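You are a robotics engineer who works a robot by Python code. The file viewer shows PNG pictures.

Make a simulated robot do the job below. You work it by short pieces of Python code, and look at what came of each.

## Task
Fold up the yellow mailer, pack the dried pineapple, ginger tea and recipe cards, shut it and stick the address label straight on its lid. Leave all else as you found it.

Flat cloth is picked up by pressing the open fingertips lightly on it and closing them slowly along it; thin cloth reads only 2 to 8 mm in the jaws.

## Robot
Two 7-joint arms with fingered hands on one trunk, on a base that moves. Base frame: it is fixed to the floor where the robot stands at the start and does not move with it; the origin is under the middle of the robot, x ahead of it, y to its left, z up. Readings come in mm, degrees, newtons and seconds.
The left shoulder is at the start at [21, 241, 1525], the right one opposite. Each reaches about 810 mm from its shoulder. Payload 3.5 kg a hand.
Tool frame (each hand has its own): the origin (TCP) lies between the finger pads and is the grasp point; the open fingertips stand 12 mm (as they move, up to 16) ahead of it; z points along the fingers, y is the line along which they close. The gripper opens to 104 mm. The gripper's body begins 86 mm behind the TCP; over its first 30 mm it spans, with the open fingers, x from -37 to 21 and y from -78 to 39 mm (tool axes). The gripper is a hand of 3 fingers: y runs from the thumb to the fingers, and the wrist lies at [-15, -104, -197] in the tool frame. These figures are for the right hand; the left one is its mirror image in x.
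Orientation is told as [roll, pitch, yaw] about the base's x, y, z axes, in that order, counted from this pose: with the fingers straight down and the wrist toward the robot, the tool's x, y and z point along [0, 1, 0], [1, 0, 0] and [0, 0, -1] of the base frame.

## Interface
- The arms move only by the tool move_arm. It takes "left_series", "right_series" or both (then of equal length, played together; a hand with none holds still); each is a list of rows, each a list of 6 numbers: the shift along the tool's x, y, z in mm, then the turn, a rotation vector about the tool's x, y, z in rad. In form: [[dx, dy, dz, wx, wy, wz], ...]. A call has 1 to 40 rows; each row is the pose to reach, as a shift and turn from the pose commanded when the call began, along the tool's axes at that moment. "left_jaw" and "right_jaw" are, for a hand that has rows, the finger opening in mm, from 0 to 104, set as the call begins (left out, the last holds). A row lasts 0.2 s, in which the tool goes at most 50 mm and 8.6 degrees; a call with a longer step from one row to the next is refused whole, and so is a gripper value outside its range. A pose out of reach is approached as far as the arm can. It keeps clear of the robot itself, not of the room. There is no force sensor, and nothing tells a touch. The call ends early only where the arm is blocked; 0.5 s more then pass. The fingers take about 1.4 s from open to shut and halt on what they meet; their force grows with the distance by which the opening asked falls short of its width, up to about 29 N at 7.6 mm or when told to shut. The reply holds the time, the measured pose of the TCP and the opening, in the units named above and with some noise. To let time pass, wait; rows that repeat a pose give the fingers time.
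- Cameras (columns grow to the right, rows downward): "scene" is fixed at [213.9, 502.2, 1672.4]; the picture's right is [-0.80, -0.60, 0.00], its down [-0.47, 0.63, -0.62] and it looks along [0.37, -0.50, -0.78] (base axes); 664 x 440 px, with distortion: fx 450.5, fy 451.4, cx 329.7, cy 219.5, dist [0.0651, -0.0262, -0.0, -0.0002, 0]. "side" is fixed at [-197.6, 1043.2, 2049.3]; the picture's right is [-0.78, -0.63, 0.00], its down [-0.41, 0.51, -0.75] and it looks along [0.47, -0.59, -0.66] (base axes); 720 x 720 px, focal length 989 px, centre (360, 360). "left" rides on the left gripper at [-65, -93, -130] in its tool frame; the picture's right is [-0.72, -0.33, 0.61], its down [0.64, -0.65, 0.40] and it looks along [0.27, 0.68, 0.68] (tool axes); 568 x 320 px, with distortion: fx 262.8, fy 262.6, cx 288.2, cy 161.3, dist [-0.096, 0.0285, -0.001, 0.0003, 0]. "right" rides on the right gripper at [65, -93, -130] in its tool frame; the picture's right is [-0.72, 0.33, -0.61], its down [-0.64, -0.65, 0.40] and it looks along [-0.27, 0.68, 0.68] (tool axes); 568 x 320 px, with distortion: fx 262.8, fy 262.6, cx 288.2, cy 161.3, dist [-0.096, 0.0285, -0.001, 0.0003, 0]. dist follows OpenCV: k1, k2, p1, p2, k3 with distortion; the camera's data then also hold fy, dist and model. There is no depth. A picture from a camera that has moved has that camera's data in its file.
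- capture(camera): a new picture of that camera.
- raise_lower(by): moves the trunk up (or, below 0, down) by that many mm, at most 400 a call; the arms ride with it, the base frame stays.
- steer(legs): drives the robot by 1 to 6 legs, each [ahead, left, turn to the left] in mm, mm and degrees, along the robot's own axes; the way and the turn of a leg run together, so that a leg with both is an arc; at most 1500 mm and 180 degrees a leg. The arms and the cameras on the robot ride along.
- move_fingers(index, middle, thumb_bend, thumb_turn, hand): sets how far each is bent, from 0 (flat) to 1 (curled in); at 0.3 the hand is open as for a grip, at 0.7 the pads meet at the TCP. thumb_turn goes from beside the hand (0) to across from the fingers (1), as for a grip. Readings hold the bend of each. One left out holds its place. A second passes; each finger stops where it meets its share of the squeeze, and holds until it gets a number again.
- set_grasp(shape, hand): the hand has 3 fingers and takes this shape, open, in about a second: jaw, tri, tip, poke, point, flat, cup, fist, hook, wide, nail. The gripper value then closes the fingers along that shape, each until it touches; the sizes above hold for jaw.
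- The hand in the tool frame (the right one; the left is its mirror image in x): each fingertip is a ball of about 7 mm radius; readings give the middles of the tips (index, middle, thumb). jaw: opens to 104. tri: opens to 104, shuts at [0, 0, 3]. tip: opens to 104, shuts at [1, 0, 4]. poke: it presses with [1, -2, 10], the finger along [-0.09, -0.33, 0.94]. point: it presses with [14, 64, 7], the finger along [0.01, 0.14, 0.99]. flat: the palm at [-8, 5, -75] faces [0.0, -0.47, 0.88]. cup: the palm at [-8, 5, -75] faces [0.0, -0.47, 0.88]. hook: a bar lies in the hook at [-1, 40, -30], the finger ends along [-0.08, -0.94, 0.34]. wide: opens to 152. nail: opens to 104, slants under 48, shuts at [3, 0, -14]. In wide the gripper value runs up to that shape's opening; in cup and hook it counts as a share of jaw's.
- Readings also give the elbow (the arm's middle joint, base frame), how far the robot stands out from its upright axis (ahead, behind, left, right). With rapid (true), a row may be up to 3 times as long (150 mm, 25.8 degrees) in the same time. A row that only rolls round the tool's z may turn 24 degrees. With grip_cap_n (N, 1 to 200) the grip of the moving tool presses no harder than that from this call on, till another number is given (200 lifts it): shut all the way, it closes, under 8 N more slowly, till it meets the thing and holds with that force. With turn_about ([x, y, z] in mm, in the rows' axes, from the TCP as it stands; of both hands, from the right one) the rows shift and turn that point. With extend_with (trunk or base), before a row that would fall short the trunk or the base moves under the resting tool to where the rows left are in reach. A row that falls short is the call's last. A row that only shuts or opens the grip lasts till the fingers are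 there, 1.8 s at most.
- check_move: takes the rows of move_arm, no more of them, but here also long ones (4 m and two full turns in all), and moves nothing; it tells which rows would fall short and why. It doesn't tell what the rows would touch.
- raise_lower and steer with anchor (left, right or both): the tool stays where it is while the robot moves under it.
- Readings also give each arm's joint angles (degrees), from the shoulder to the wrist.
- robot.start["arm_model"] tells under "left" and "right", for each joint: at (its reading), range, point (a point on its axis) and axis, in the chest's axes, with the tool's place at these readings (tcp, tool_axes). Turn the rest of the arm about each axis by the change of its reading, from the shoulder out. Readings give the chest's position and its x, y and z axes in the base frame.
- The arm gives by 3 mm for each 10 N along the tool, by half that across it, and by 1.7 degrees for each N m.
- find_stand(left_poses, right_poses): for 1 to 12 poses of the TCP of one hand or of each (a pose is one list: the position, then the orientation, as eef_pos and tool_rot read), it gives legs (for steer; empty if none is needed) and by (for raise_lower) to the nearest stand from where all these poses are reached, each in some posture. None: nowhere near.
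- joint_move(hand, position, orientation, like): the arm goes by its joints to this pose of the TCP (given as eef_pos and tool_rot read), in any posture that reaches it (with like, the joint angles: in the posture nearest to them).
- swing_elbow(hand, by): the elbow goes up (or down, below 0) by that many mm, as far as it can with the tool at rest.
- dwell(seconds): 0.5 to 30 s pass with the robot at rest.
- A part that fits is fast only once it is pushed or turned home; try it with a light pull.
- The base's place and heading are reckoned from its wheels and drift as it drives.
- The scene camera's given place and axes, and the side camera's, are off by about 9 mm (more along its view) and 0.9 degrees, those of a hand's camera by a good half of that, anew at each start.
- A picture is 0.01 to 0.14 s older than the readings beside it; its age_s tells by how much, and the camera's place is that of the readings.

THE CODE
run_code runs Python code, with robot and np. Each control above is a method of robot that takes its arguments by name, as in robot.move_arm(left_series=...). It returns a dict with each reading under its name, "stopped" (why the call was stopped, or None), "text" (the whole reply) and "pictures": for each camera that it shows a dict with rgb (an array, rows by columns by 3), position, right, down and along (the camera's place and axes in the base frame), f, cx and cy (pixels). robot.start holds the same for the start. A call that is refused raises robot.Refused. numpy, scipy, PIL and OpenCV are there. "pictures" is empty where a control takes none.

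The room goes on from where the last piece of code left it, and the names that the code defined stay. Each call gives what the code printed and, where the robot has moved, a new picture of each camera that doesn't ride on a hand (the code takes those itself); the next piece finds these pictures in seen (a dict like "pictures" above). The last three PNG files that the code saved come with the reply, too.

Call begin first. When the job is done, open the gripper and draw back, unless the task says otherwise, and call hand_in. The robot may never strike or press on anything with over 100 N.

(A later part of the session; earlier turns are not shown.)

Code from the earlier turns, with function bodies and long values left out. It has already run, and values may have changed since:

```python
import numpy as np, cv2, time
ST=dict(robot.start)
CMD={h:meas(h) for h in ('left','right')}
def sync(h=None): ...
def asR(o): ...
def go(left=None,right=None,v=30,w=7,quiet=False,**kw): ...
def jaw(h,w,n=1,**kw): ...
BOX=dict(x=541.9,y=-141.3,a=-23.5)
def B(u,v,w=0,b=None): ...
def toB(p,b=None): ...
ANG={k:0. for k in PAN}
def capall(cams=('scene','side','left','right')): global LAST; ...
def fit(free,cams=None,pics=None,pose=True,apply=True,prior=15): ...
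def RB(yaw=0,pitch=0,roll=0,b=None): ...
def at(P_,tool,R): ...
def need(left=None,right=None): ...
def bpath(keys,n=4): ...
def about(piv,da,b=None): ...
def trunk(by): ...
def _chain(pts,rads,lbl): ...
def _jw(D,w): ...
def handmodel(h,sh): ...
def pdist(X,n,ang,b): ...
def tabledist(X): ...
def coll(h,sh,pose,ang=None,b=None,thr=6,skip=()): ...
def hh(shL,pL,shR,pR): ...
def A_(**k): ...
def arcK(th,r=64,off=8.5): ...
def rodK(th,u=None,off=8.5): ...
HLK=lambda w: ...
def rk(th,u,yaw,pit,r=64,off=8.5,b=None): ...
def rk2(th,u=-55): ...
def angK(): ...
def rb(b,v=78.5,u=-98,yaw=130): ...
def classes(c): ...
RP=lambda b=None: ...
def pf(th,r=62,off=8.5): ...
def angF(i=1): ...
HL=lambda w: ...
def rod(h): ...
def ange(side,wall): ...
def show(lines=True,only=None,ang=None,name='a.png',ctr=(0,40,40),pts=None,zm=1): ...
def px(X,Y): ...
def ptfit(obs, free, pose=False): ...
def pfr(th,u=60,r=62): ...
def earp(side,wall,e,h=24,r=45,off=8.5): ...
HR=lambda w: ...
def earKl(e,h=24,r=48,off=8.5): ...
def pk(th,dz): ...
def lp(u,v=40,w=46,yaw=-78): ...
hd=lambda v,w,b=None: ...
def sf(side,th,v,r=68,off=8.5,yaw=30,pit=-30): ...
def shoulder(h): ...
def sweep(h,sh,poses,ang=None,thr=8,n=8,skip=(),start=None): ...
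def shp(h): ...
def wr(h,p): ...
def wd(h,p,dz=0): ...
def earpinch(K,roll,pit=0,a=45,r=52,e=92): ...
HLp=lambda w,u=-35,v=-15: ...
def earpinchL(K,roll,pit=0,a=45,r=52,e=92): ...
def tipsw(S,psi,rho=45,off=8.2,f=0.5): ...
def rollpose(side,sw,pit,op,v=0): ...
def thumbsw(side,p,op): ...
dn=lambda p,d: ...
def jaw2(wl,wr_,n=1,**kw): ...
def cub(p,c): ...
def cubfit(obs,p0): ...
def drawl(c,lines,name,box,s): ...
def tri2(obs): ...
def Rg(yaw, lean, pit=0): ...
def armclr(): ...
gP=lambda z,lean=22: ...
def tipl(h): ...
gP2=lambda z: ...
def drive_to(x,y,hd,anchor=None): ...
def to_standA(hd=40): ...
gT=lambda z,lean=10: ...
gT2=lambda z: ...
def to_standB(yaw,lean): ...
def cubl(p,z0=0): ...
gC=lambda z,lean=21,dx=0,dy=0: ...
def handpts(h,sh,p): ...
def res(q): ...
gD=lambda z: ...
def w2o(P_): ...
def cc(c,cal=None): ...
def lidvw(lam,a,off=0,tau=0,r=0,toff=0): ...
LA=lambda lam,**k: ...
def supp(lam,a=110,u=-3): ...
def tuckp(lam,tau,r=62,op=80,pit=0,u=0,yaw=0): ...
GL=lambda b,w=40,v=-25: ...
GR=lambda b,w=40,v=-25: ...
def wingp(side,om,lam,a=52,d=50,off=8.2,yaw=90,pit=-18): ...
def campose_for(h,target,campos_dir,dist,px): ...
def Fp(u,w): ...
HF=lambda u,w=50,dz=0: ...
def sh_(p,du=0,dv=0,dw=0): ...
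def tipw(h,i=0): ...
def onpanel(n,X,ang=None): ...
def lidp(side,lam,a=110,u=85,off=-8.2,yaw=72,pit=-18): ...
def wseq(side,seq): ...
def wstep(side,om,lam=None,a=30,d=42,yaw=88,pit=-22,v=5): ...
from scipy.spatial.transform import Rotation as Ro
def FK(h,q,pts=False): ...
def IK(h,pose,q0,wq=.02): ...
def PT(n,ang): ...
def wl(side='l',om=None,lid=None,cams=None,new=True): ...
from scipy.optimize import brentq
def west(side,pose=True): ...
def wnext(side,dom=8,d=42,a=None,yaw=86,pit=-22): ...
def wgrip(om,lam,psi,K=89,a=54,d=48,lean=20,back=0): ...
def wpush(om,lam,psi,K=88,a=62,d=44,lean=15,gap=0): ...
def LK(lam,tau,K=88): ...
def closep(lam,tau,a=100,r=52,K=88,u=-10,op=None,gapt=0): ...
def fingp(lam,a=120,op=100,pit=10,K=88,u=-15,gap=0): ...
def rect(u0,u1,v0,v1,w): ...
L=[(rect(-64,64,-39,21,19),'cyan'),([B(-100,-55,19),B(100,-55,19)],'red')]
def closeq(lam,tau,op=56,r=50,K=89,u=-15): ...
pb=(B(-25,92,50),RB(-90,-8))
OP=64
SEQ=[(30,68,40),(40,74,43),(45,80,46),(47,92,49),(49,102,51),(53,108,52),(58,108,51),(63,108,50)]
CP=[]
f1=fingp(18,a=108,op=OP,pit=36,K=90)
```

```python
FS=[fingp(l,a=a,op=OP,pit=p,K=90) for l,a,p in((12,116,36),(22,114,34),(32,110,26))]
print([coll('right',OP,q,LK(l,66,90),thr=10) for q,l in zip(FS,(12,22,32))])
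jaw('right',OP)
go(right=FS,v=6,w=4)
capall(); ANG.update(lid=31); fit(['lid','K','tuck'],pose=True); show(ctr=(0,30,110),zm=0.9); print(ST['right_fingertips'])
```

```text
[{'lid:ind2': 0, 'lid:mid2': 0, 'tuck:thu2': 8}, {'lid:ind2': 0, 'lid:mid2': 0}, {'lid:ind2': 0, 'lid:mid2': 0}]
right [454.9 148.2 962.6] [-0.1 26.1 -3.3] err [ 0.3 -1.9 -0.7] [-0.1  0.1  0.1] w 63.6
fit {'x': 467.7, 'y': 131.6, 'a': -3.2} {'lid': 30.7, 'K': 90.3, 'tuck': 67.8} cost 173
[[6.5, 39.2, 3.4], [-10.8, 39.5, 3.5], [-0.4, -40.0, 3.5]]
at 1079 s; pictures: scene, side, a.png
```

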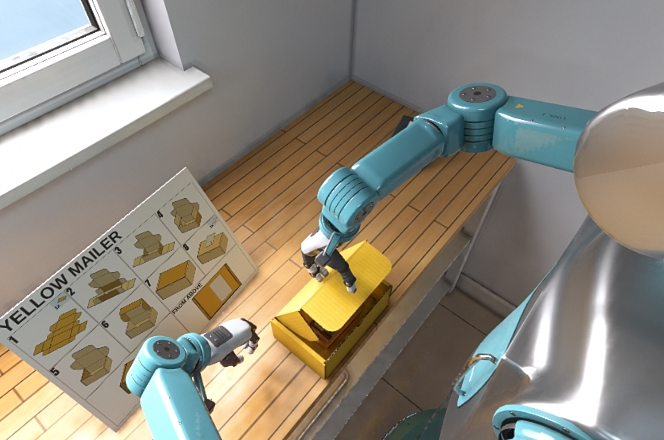

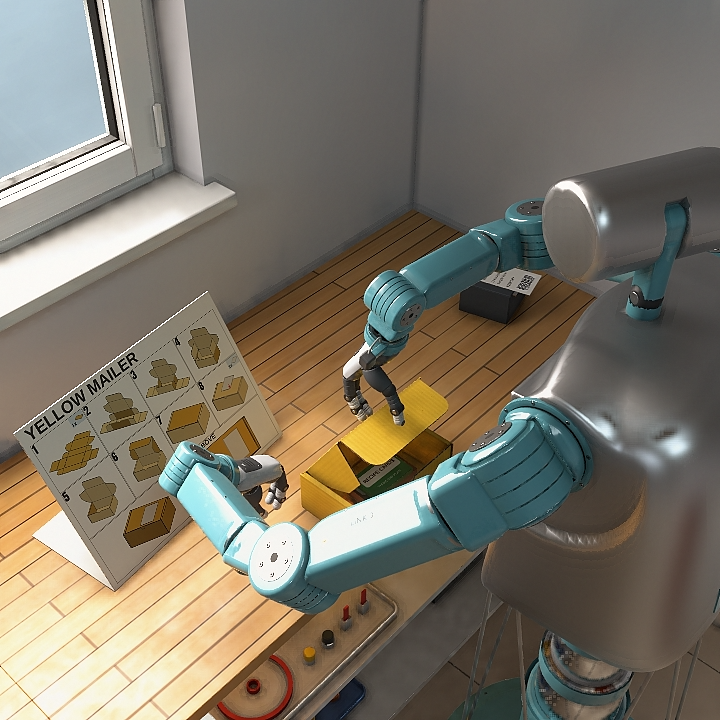

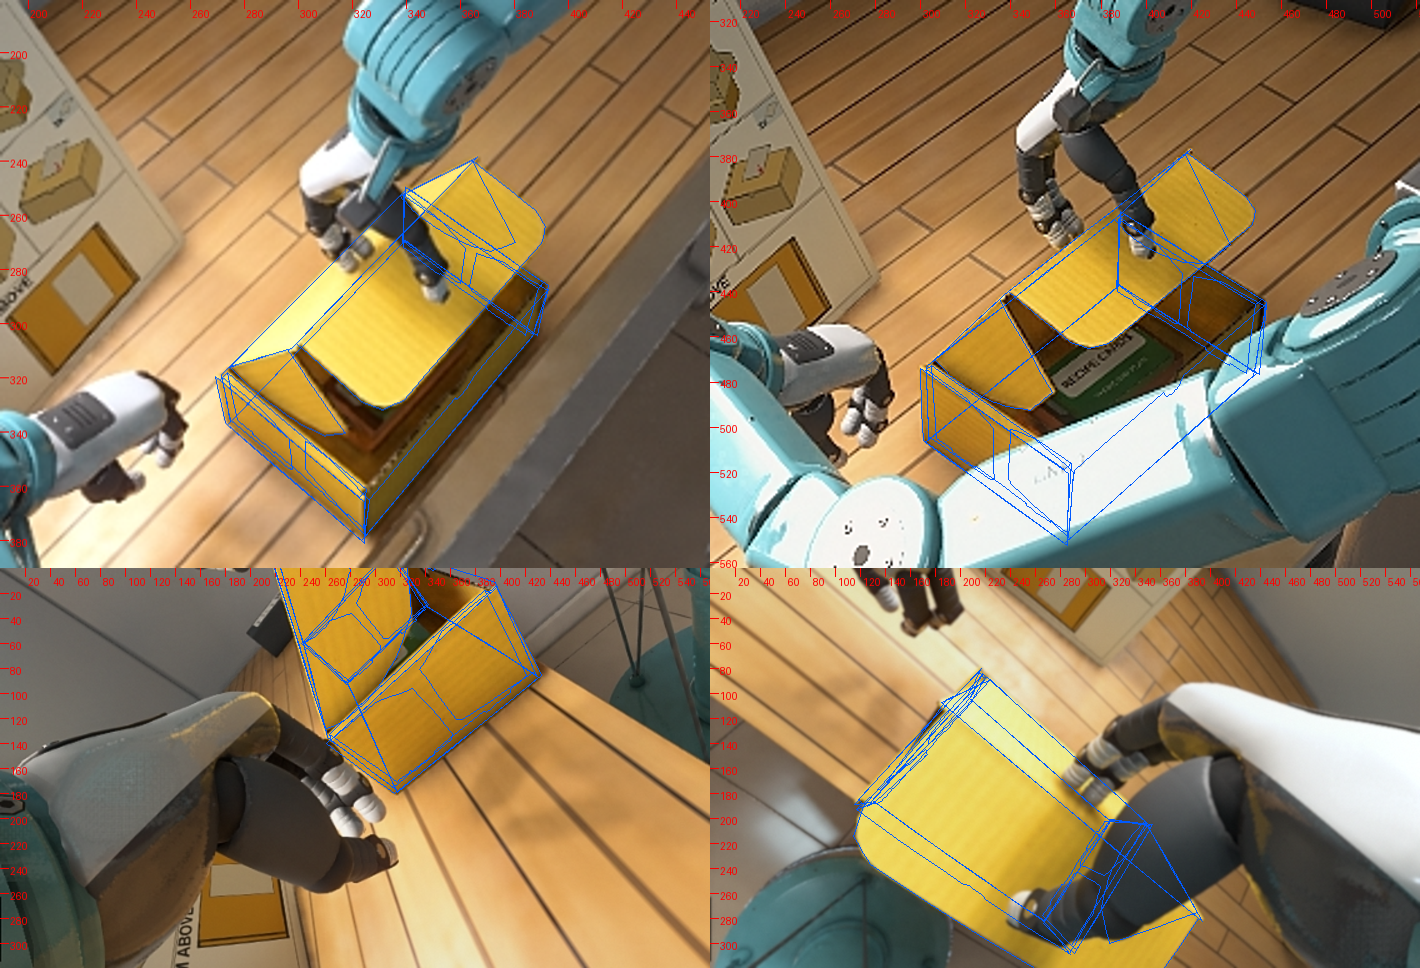

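```python
C1=[closeq(l,t,op=OP,r=r,K=90)[0] for l,t,r in((39,68,42),(46,74,45))]
go(right=C1,v=6,w=4)
capall(); ANG.update(lid=45,tuck=73); fit(['lid','K','tuck'],pose=True)
pathL=[(B(-175,112,55),RB(-90,-8)),(B(-30,106,50),RB(-90,-8)),(B(-25,91,50),RB(-90,-8))]
print(sweep('left',0,pathL,thr=14),[hh(0,q,OP,CMD['right']) for q in pathL],np.round(max((handpts('left',0,q)[0][:,0]+handpts('left',0,q)[1]).max() for q in pathL))); assert need(left=pathL)
go(left=pathL[:2],left_jaw=0,v=22); go(left=pathL[2],v=6)
capall(); fit(['lid','K','tuck'],pose=True); show(ctr=(0,20,90),zm=0.9)
```

```text
right [435.6 148.2 926.1] [ 0.1  5.5 -3.2] err [-1.5 -0.2  1.8] [ 0.1 -0.1  0. ] w 63.5
fit {'x': 467.3, 'y': 131.5, 'a': -3.5} {'lid': 46.2, 'K': 89.7, 'tuck': 69.2} cost 249
{'K:ind0': (1, np.float64(3.0)), 'lid:ind0': (1, np.float64(3.0)), 'K:thu0': (10, np.float64(3.0)), 'lid:thu0': (10, np.float64(3.0))} [(145, 'ind0', 'ind1'), (57, 'palm0', 'mid1'), (43, 'palm0', 'mid1')] 663.0
left [576.4 152.7 813.6] [  0.   -8.2 -93.5] err [ 1.5 -2.3  0.3] [-0.2  0.  -0. ] w 0.4
left [560.8 150.8 812.4] [  0.   -8.2 -93.5] err [ 1.1 -0.1 -0.9] [-0.2  0.  -0. ] w 0.4
fit {'x': 467.5, 'y': 132.9, 'a': -2.6} {'lid': 45.1, 'K': 89.9, 'tuck': 70.4} cost 290
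at 1086 s; pictures: scene, side, a.png
```

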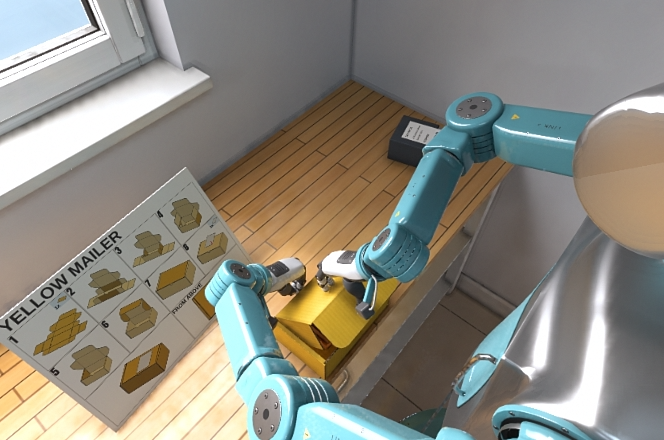

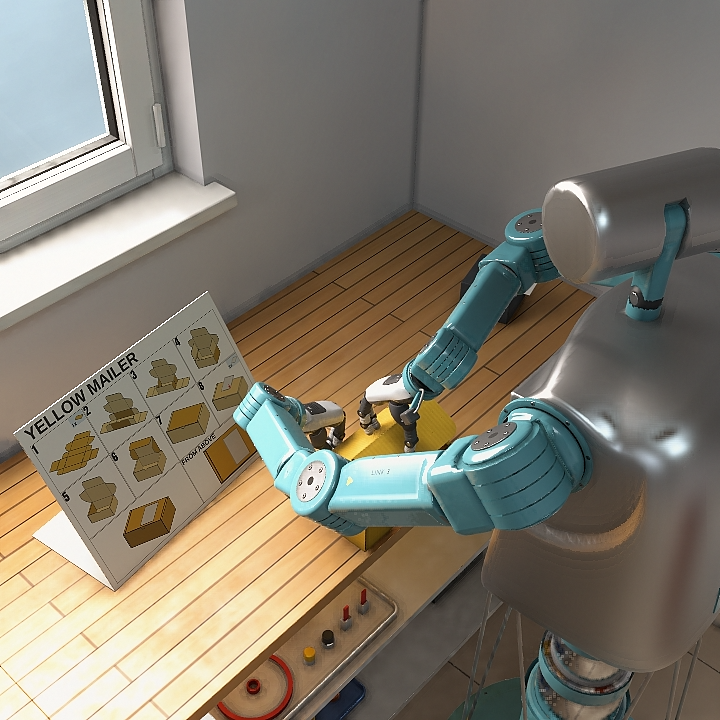

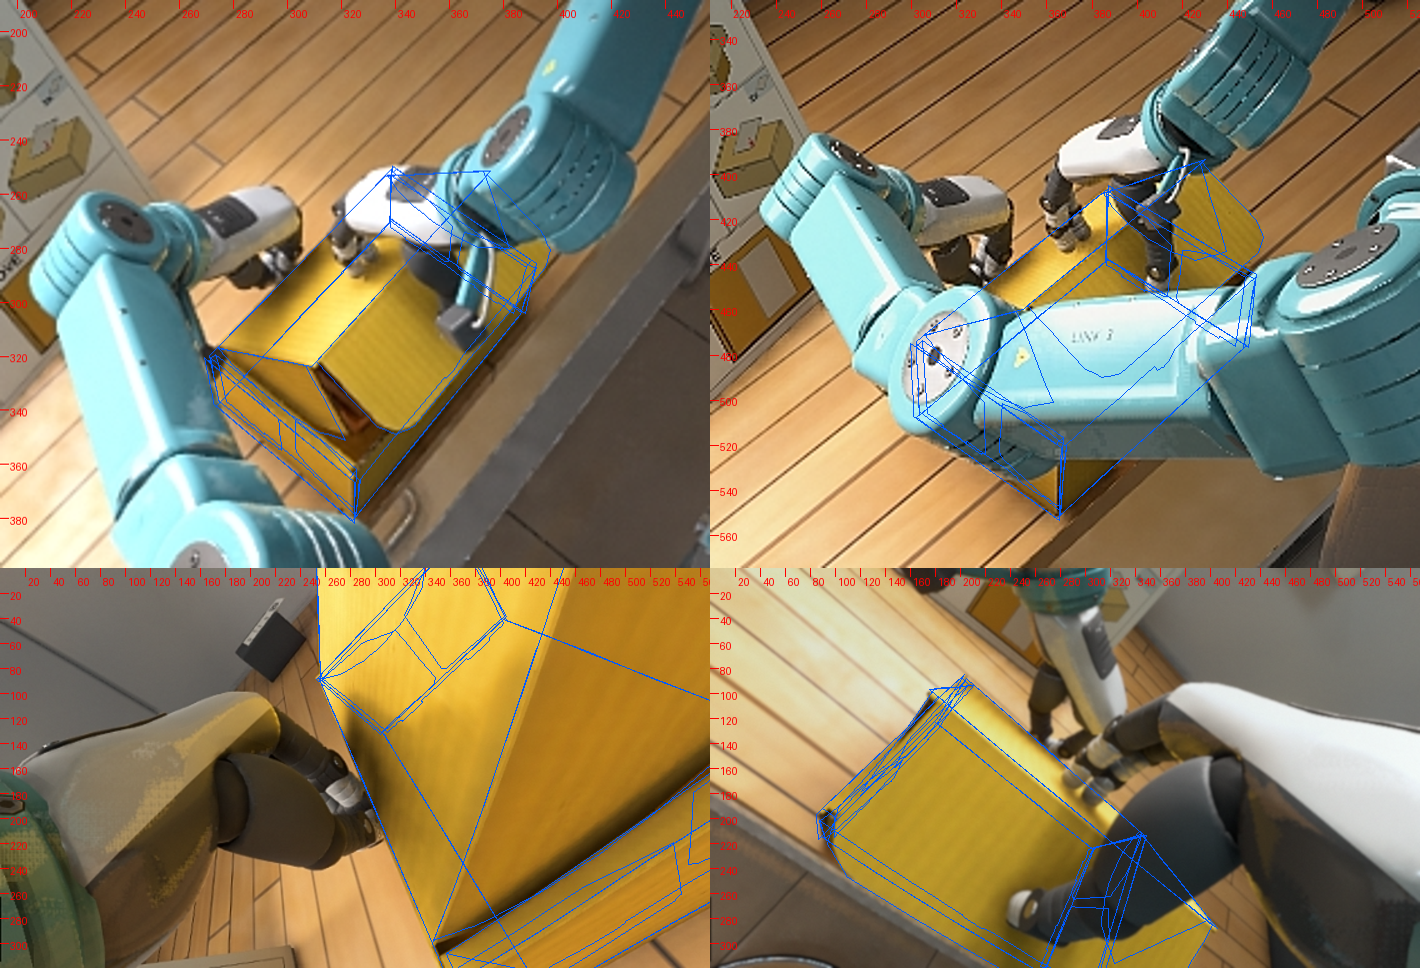

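```python
BOX.update(x=467.4,y=131.6,a=-3.3)
C2=[closeq(l,t,op=OP,r=r,K=89)[0] for l,t,r in((47,86,48),(48,98,50),(50,108,52))]
go(right=C2,v=5,w=3)
capall(); ANG.update(lid=50,tuck=102,K=88); fit(['lid','K','tuck'],pose=True); show(ctr=(0,0,90),zm=1.3); show(ctr=(0,0,90),zm=1.3,lines=False,name='b.png')
print(ST['right_fingertips'],ST['left_fingertips'],ST['left_eef_pos'])
print('thumb on tuck',onpanel('tuck',tipw('right',2)),'fingers on lid',onpanel('lid',tipw('right',0)),onpanel('lid',tipw('right',1)),'tip',lidvw(ANG['lid']+ANG['K']-90,136.5,0,ANG['tuck'],76))
```

```text
right [444.9 146.2 899.4] [-0.1 -9.3 -3.1] err [-1.4 -1.6  1.6] [-0.1  0.5  0.2] w 65.2
fit {'x': 471.2, 'y': 131.9, 'a': -2.1} {'lid': 59.8, 'K': 89.1, 'tuck': 93.8} cost 665
[[6.5, 39.2, 3.4], [-10.8, 39.5, 3.5], [-0.8, -41.6, 2.9]] [[-5.2, 4.0, 3.8], [10.2, 3.6, 2.4], [1.4, 2.2, 0.5]] [561.1, 150.7, 812.7]
thumb on tuck [-13.29683751 320.64450951  -7.66050152] fingers on lid [-19.14528499 231.537487   -18.9622935 ] [ -1.84240845 231.53282575 -18.94127294] tip [-80.52291201  84.48649602]
at 1091 s; pictures: scene, side, a.png, b.png
```

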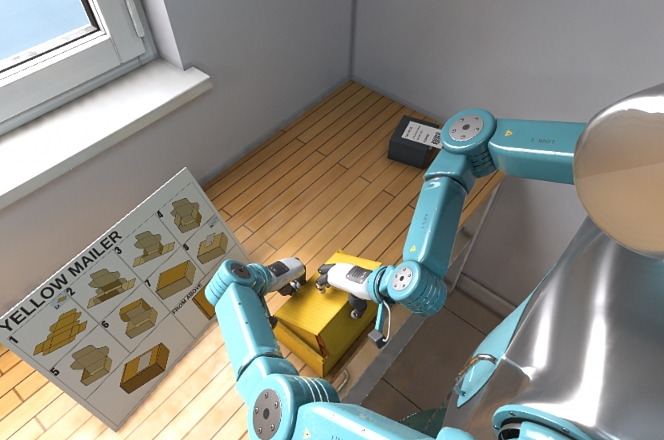

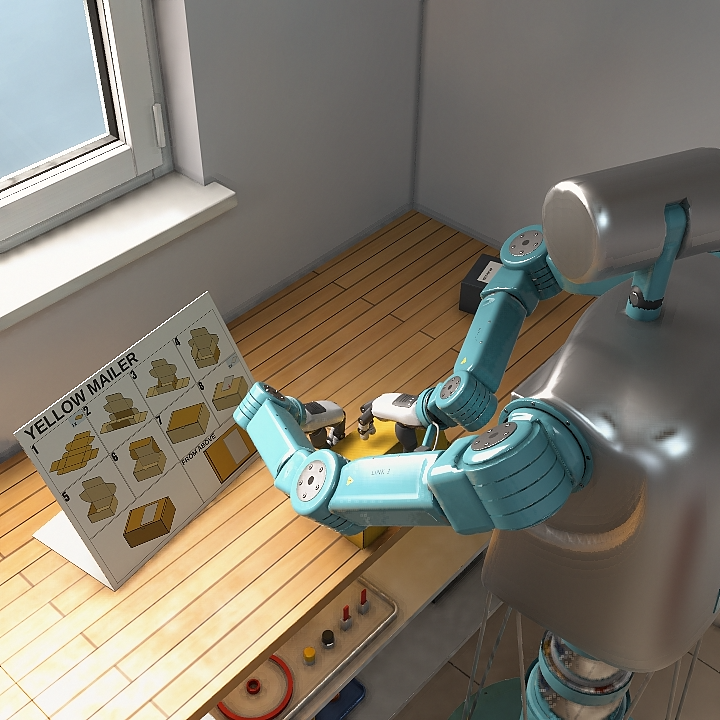

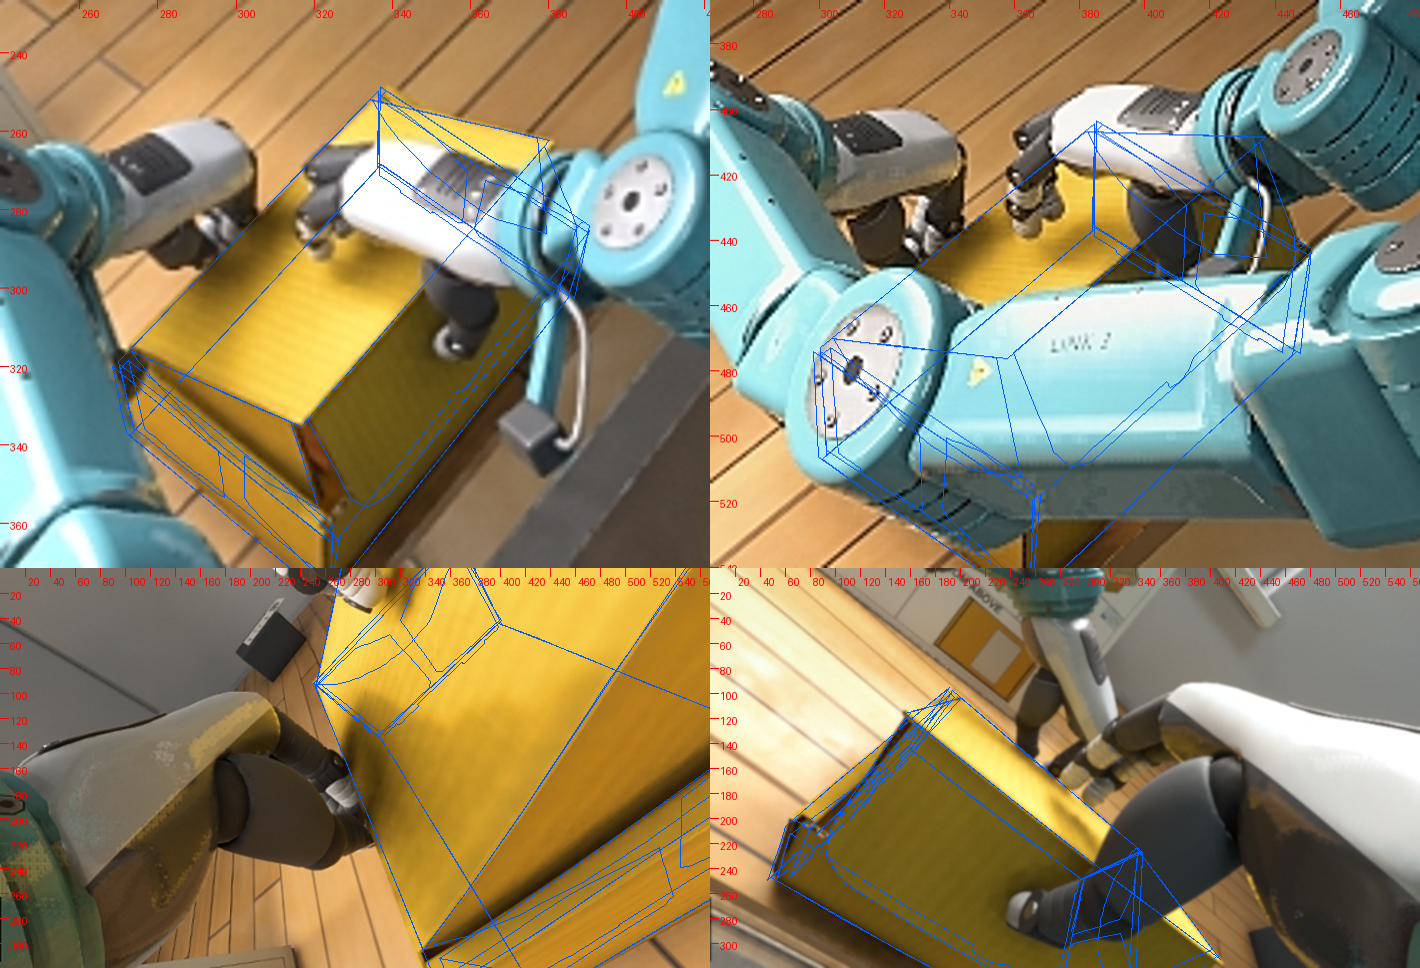

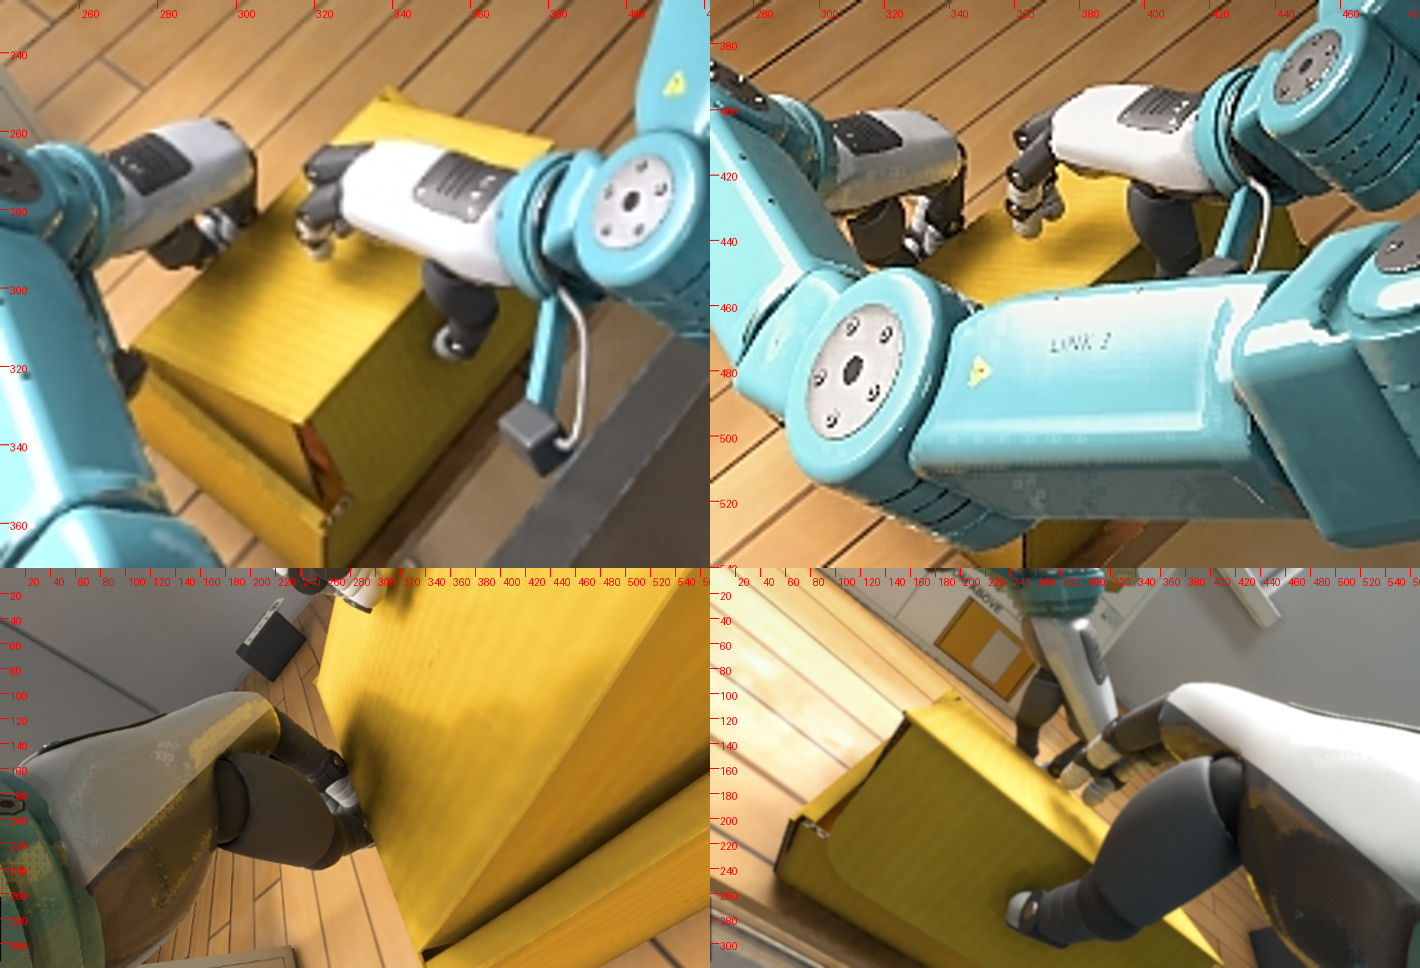

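```python
BOX.update(a=-2.8)
p=CMD['right']
go(right=[sh_(p,0,2,7),sh_(p,0,8,12)],v=3)
capall(); ANG.update(lid=55,tuck=99); fit(['lid','K','tuck'],pose=True); show(ctr=(0,0,90),zm=1.3); show(ctr=(0,0,90),zm=1.3,lines=False,name='b.png')
def crep():
    print('thumb on tuck r,off',np.round(onpanel('tuck',tipw('right',2))[1:]-[288,0],1),'finger on lid a,off',np.round(onpanel('lid',tipw('right',0))[1:]-[151.5,0],1),'lam',round(ANG['lid']+ANG['K']-90,1),'tip',np.round(lidvw(ANG['lid']+ANG['K']-90,136.5,0,ANG['tuck'],76),1))
crep()
```

```text
right [452.3 145.2 911. ] [ 0.  -9.2 -3.1] err [-2.  -2.3  1.2] [0.  0.6 0.2] w 67.2
fit {'x': 470.8, 'y': 132.3, 'a': -2.9} {'lid': 54.0, 'K': 89.1, 'tuck': 99.2} cost 309
thumb on tuck r,off [32.6 -7.4] finger on lid a,off [ 82.4 -24.7] lam 53.2 tip [-73.3  96. ]
at 1095 s; pictures: scene, side, a.png, b.png
```

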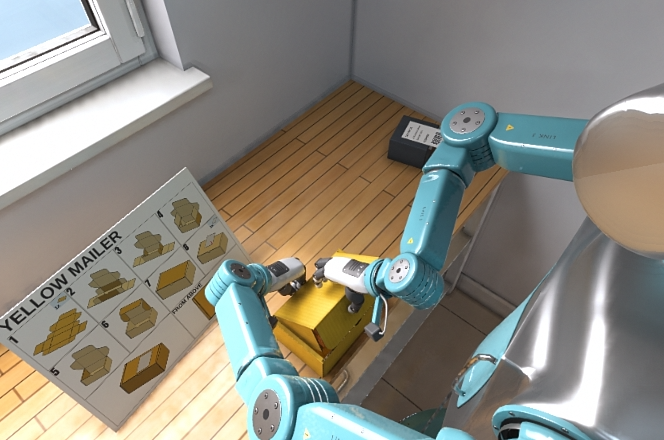

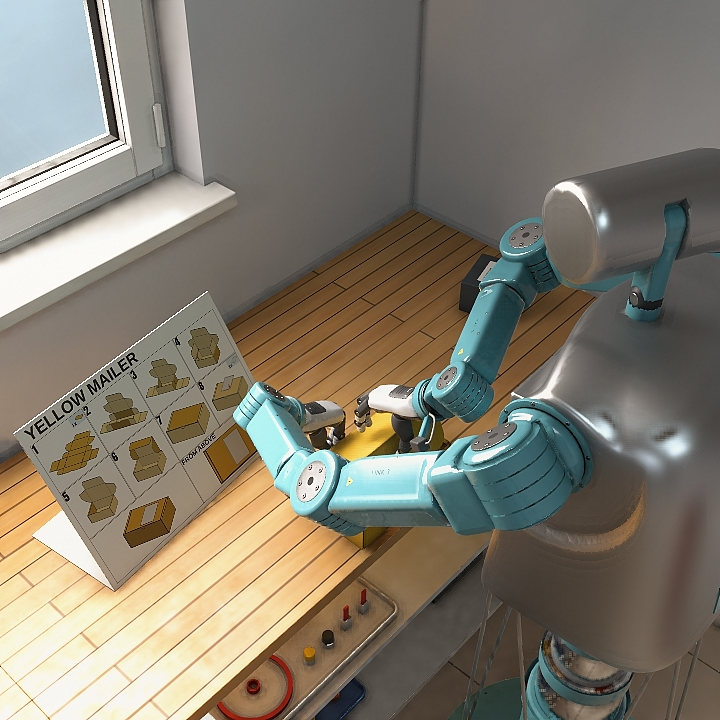

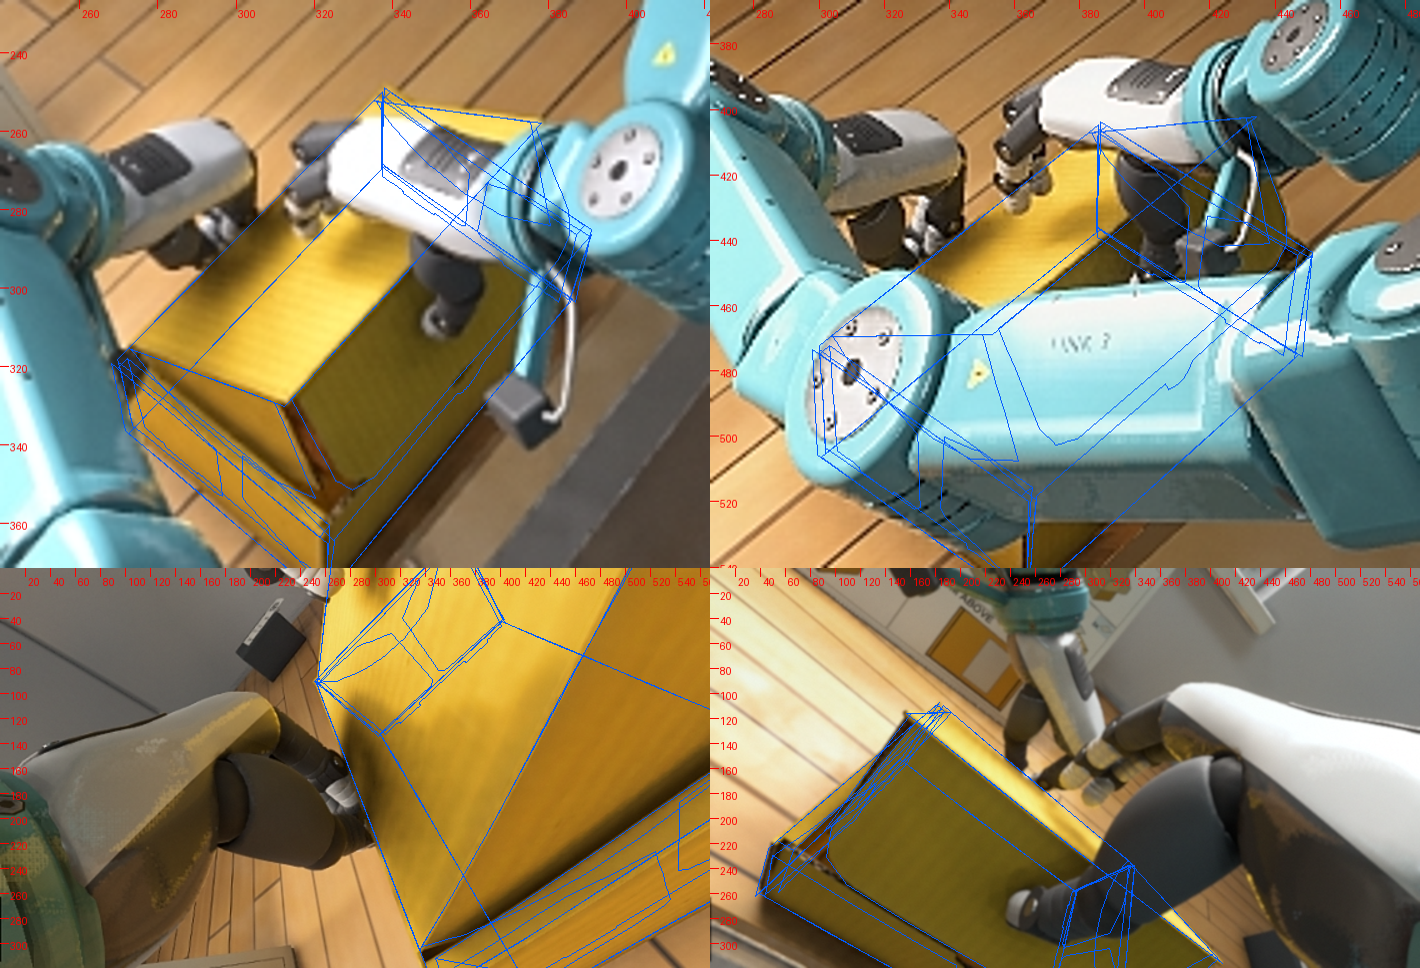

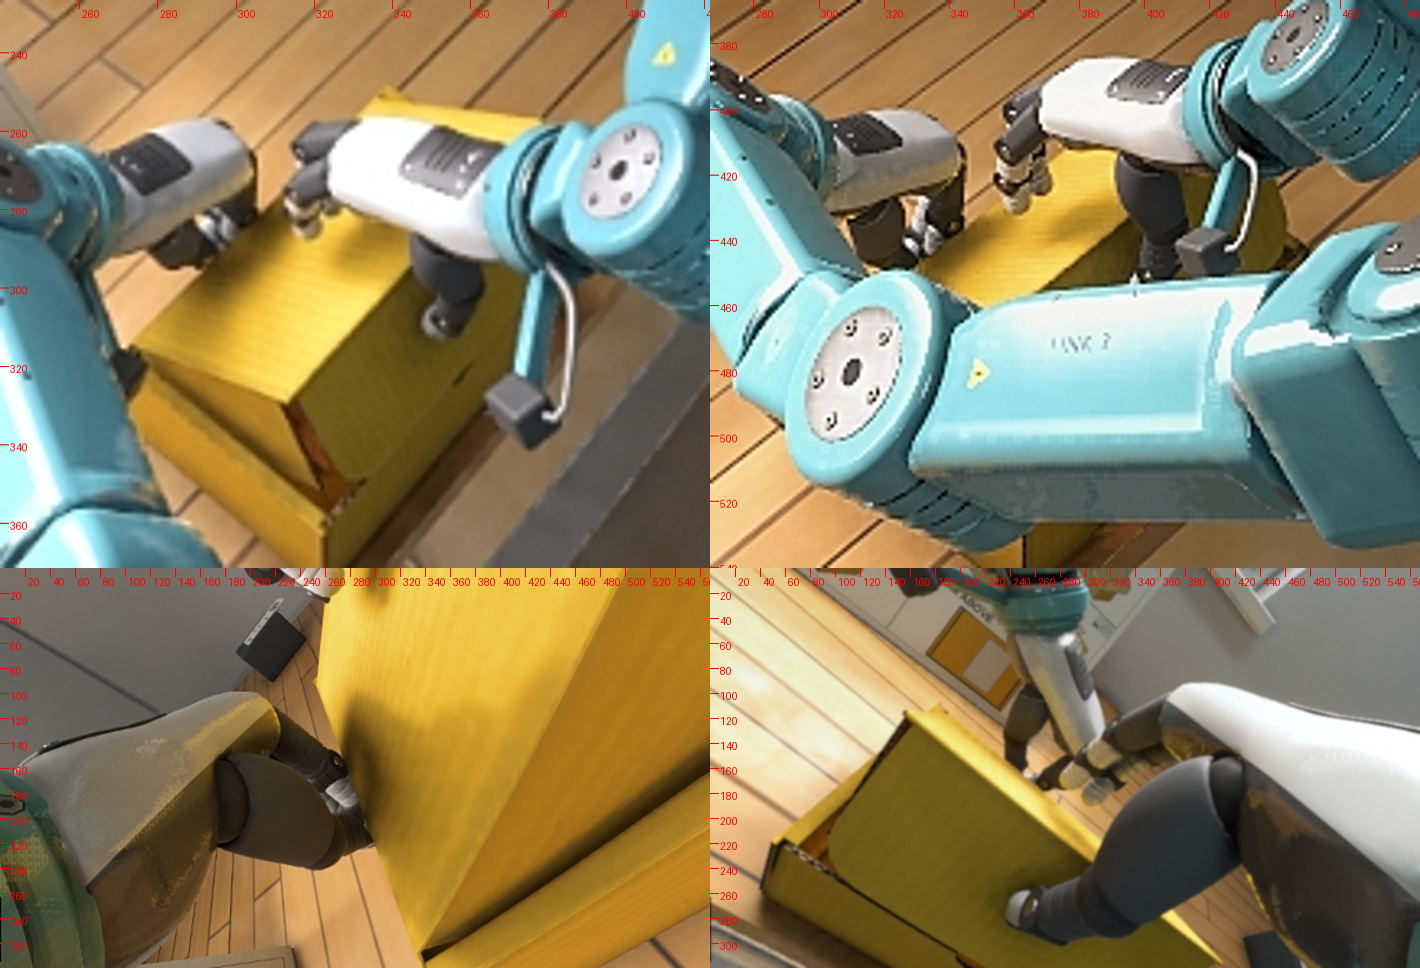

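```python
TH=np.array([-.4,-40,3.5])
def thumbto(lam,tau,r=33,dp=0,v=3):
    l0=ANG['lid']+ANG['K']-90; r0=onpanel('tuck',tipw('right',2))[1]-288
    d=lidvw(lam,136.5,0,tau,r,8)-lidvw(l0,136.5,0,ANG['tuck'],r0,8); print('move',np.round(d,1))
    p,R=CMD['right']; R=asR(R); T=p+R@TH+B(0,*d)-B(0,0,0); R2=R@Ro.from_rotvec([-np.radians(dp),0,0]).as_matrix()
    return at(T,TH,R2)
q=thumbto(53,107,dp=4); print(np.round(toB(q[0]+q[1]@np.array([0,40,3.5]))),np.round(toB(CMD['right'][0]+asR(CMD['right'][1])@np.array([0,40,3.5]))))
```

```text
move [ 3.6 -2.8]
[-14.  25. 152.] [-14.  23. 150.]
at 1095 s; pictures: none, as the robot has not moved
```

```python
q=thumbto(53,107.5,dp=-3)
go(right=q,v=2,w=2)
capall(); ANG.update(tuck=105); fit(['lid','K','tuck'],pose=True); show(ctr=(0,0,90),zm=1.3); crep(); print(ST['right_fingertips'])
```

```text
move [ 3.9 -3. ]
right [456.4 146.2 904.5] [-0.1 -6.5 -3.2] err [-2.2 -1.  -0.3] [-0.1  0.3  0.1] w 67.2
fit {'x': 471.6, 'y': 132.4, 'a': -2.8} {'lid': 54.3, 'K': 89.2, 'tuck': 106.9} cost 308
thumb on tuck r,off [33.7 -7.3] finger on lid a,off [ 74.4 -20.5] lam 53.5 tip [-64.2  91.1]
[[6.5, 39.2, 3.4], [-10.8, 39.5, 3.5], [-0.1, -41.6, 3.2]]
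at 1099 s; pictures: scene, side, a.png
```

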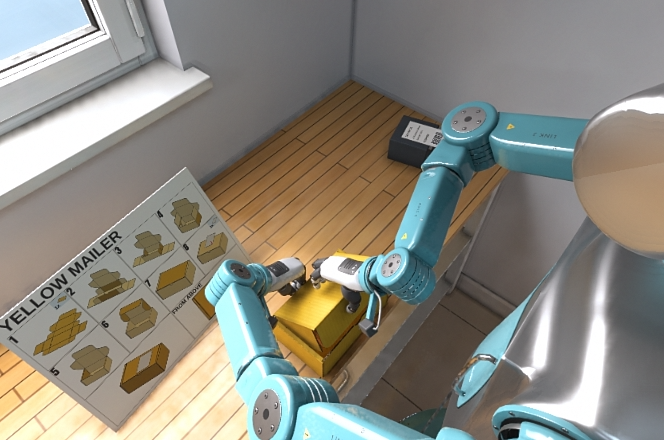

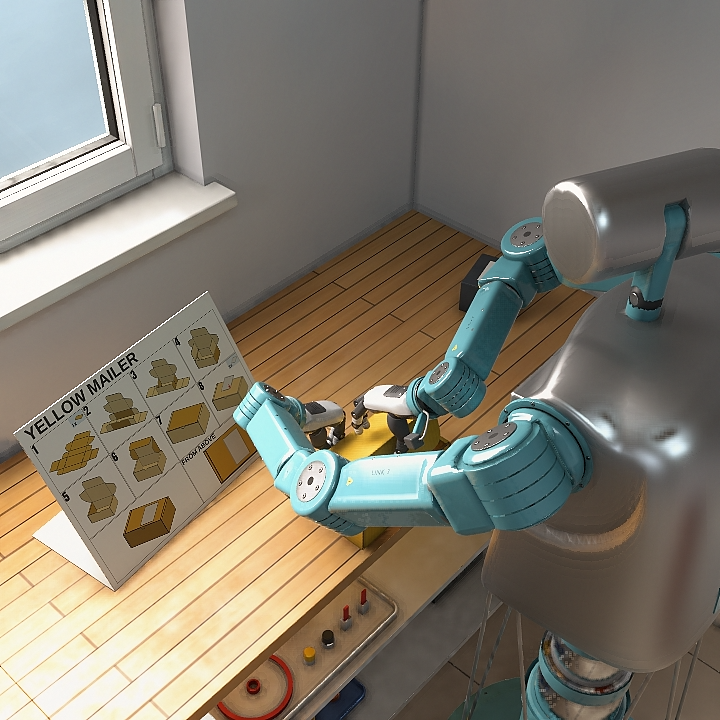

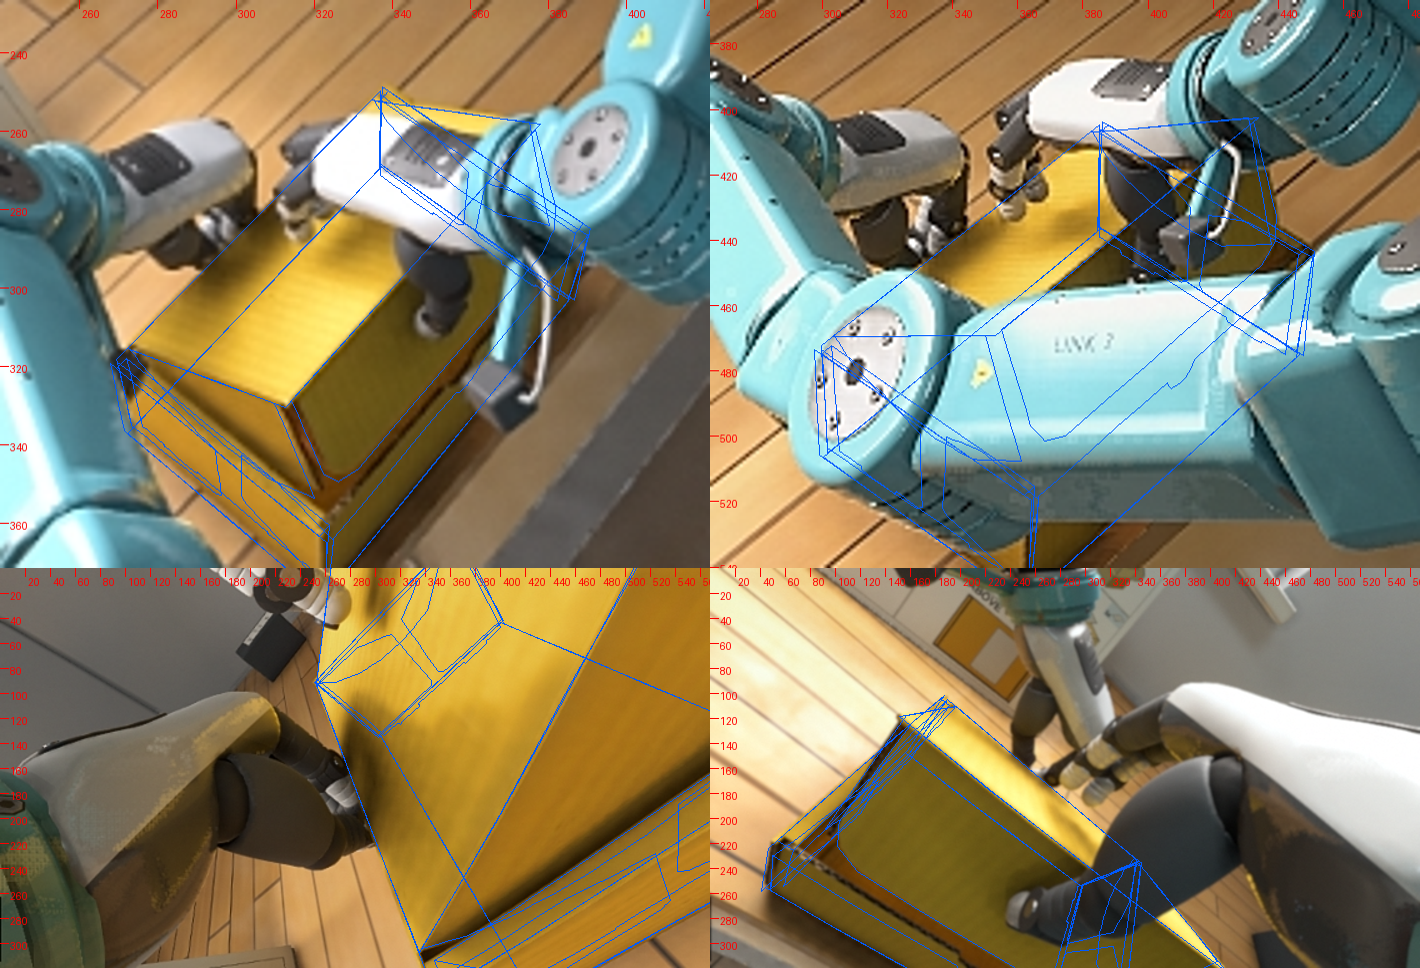

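```python
q=thumbto(61,106.5,r=34,dp=0)
go(right=q,v=3,w=2)
capall(); ANG.update(lid=61); fit(['lid','K','tuck'],pose=True); show(ctr=(0,0,90),zm=1.3); show(ctr=(0,0,90),zm=1.3,lines=False,name='b.png'); crep(); print(ST['right_fingertips'])
```

```text
move [ -5.9 -17.3]
right [451.8 146.6 888.3] [-0.1 -6.6 -3.2] err [-0.9 -0.9  0.9] [-0.1  0.2  0.1] w 63.8
fit {'x': 471.6, 'y': 132.4, 'a': -2.8} {'lid': 61.0, 'K': 89.2, 'tuck': 106.9} cost 415
thumb on tuck r,off [33.8 -5.3] finger on lid a,off [ 67.5 -12.8] lam 60.2 tip [-64.4  75.2]
[[6.5, 39.2, 3.4], [-10.8, 39.5, 3.5], [-0.3, -40.2, 2.9]]
at 1104 s; pictures: scene, side, a.png, b.png
```

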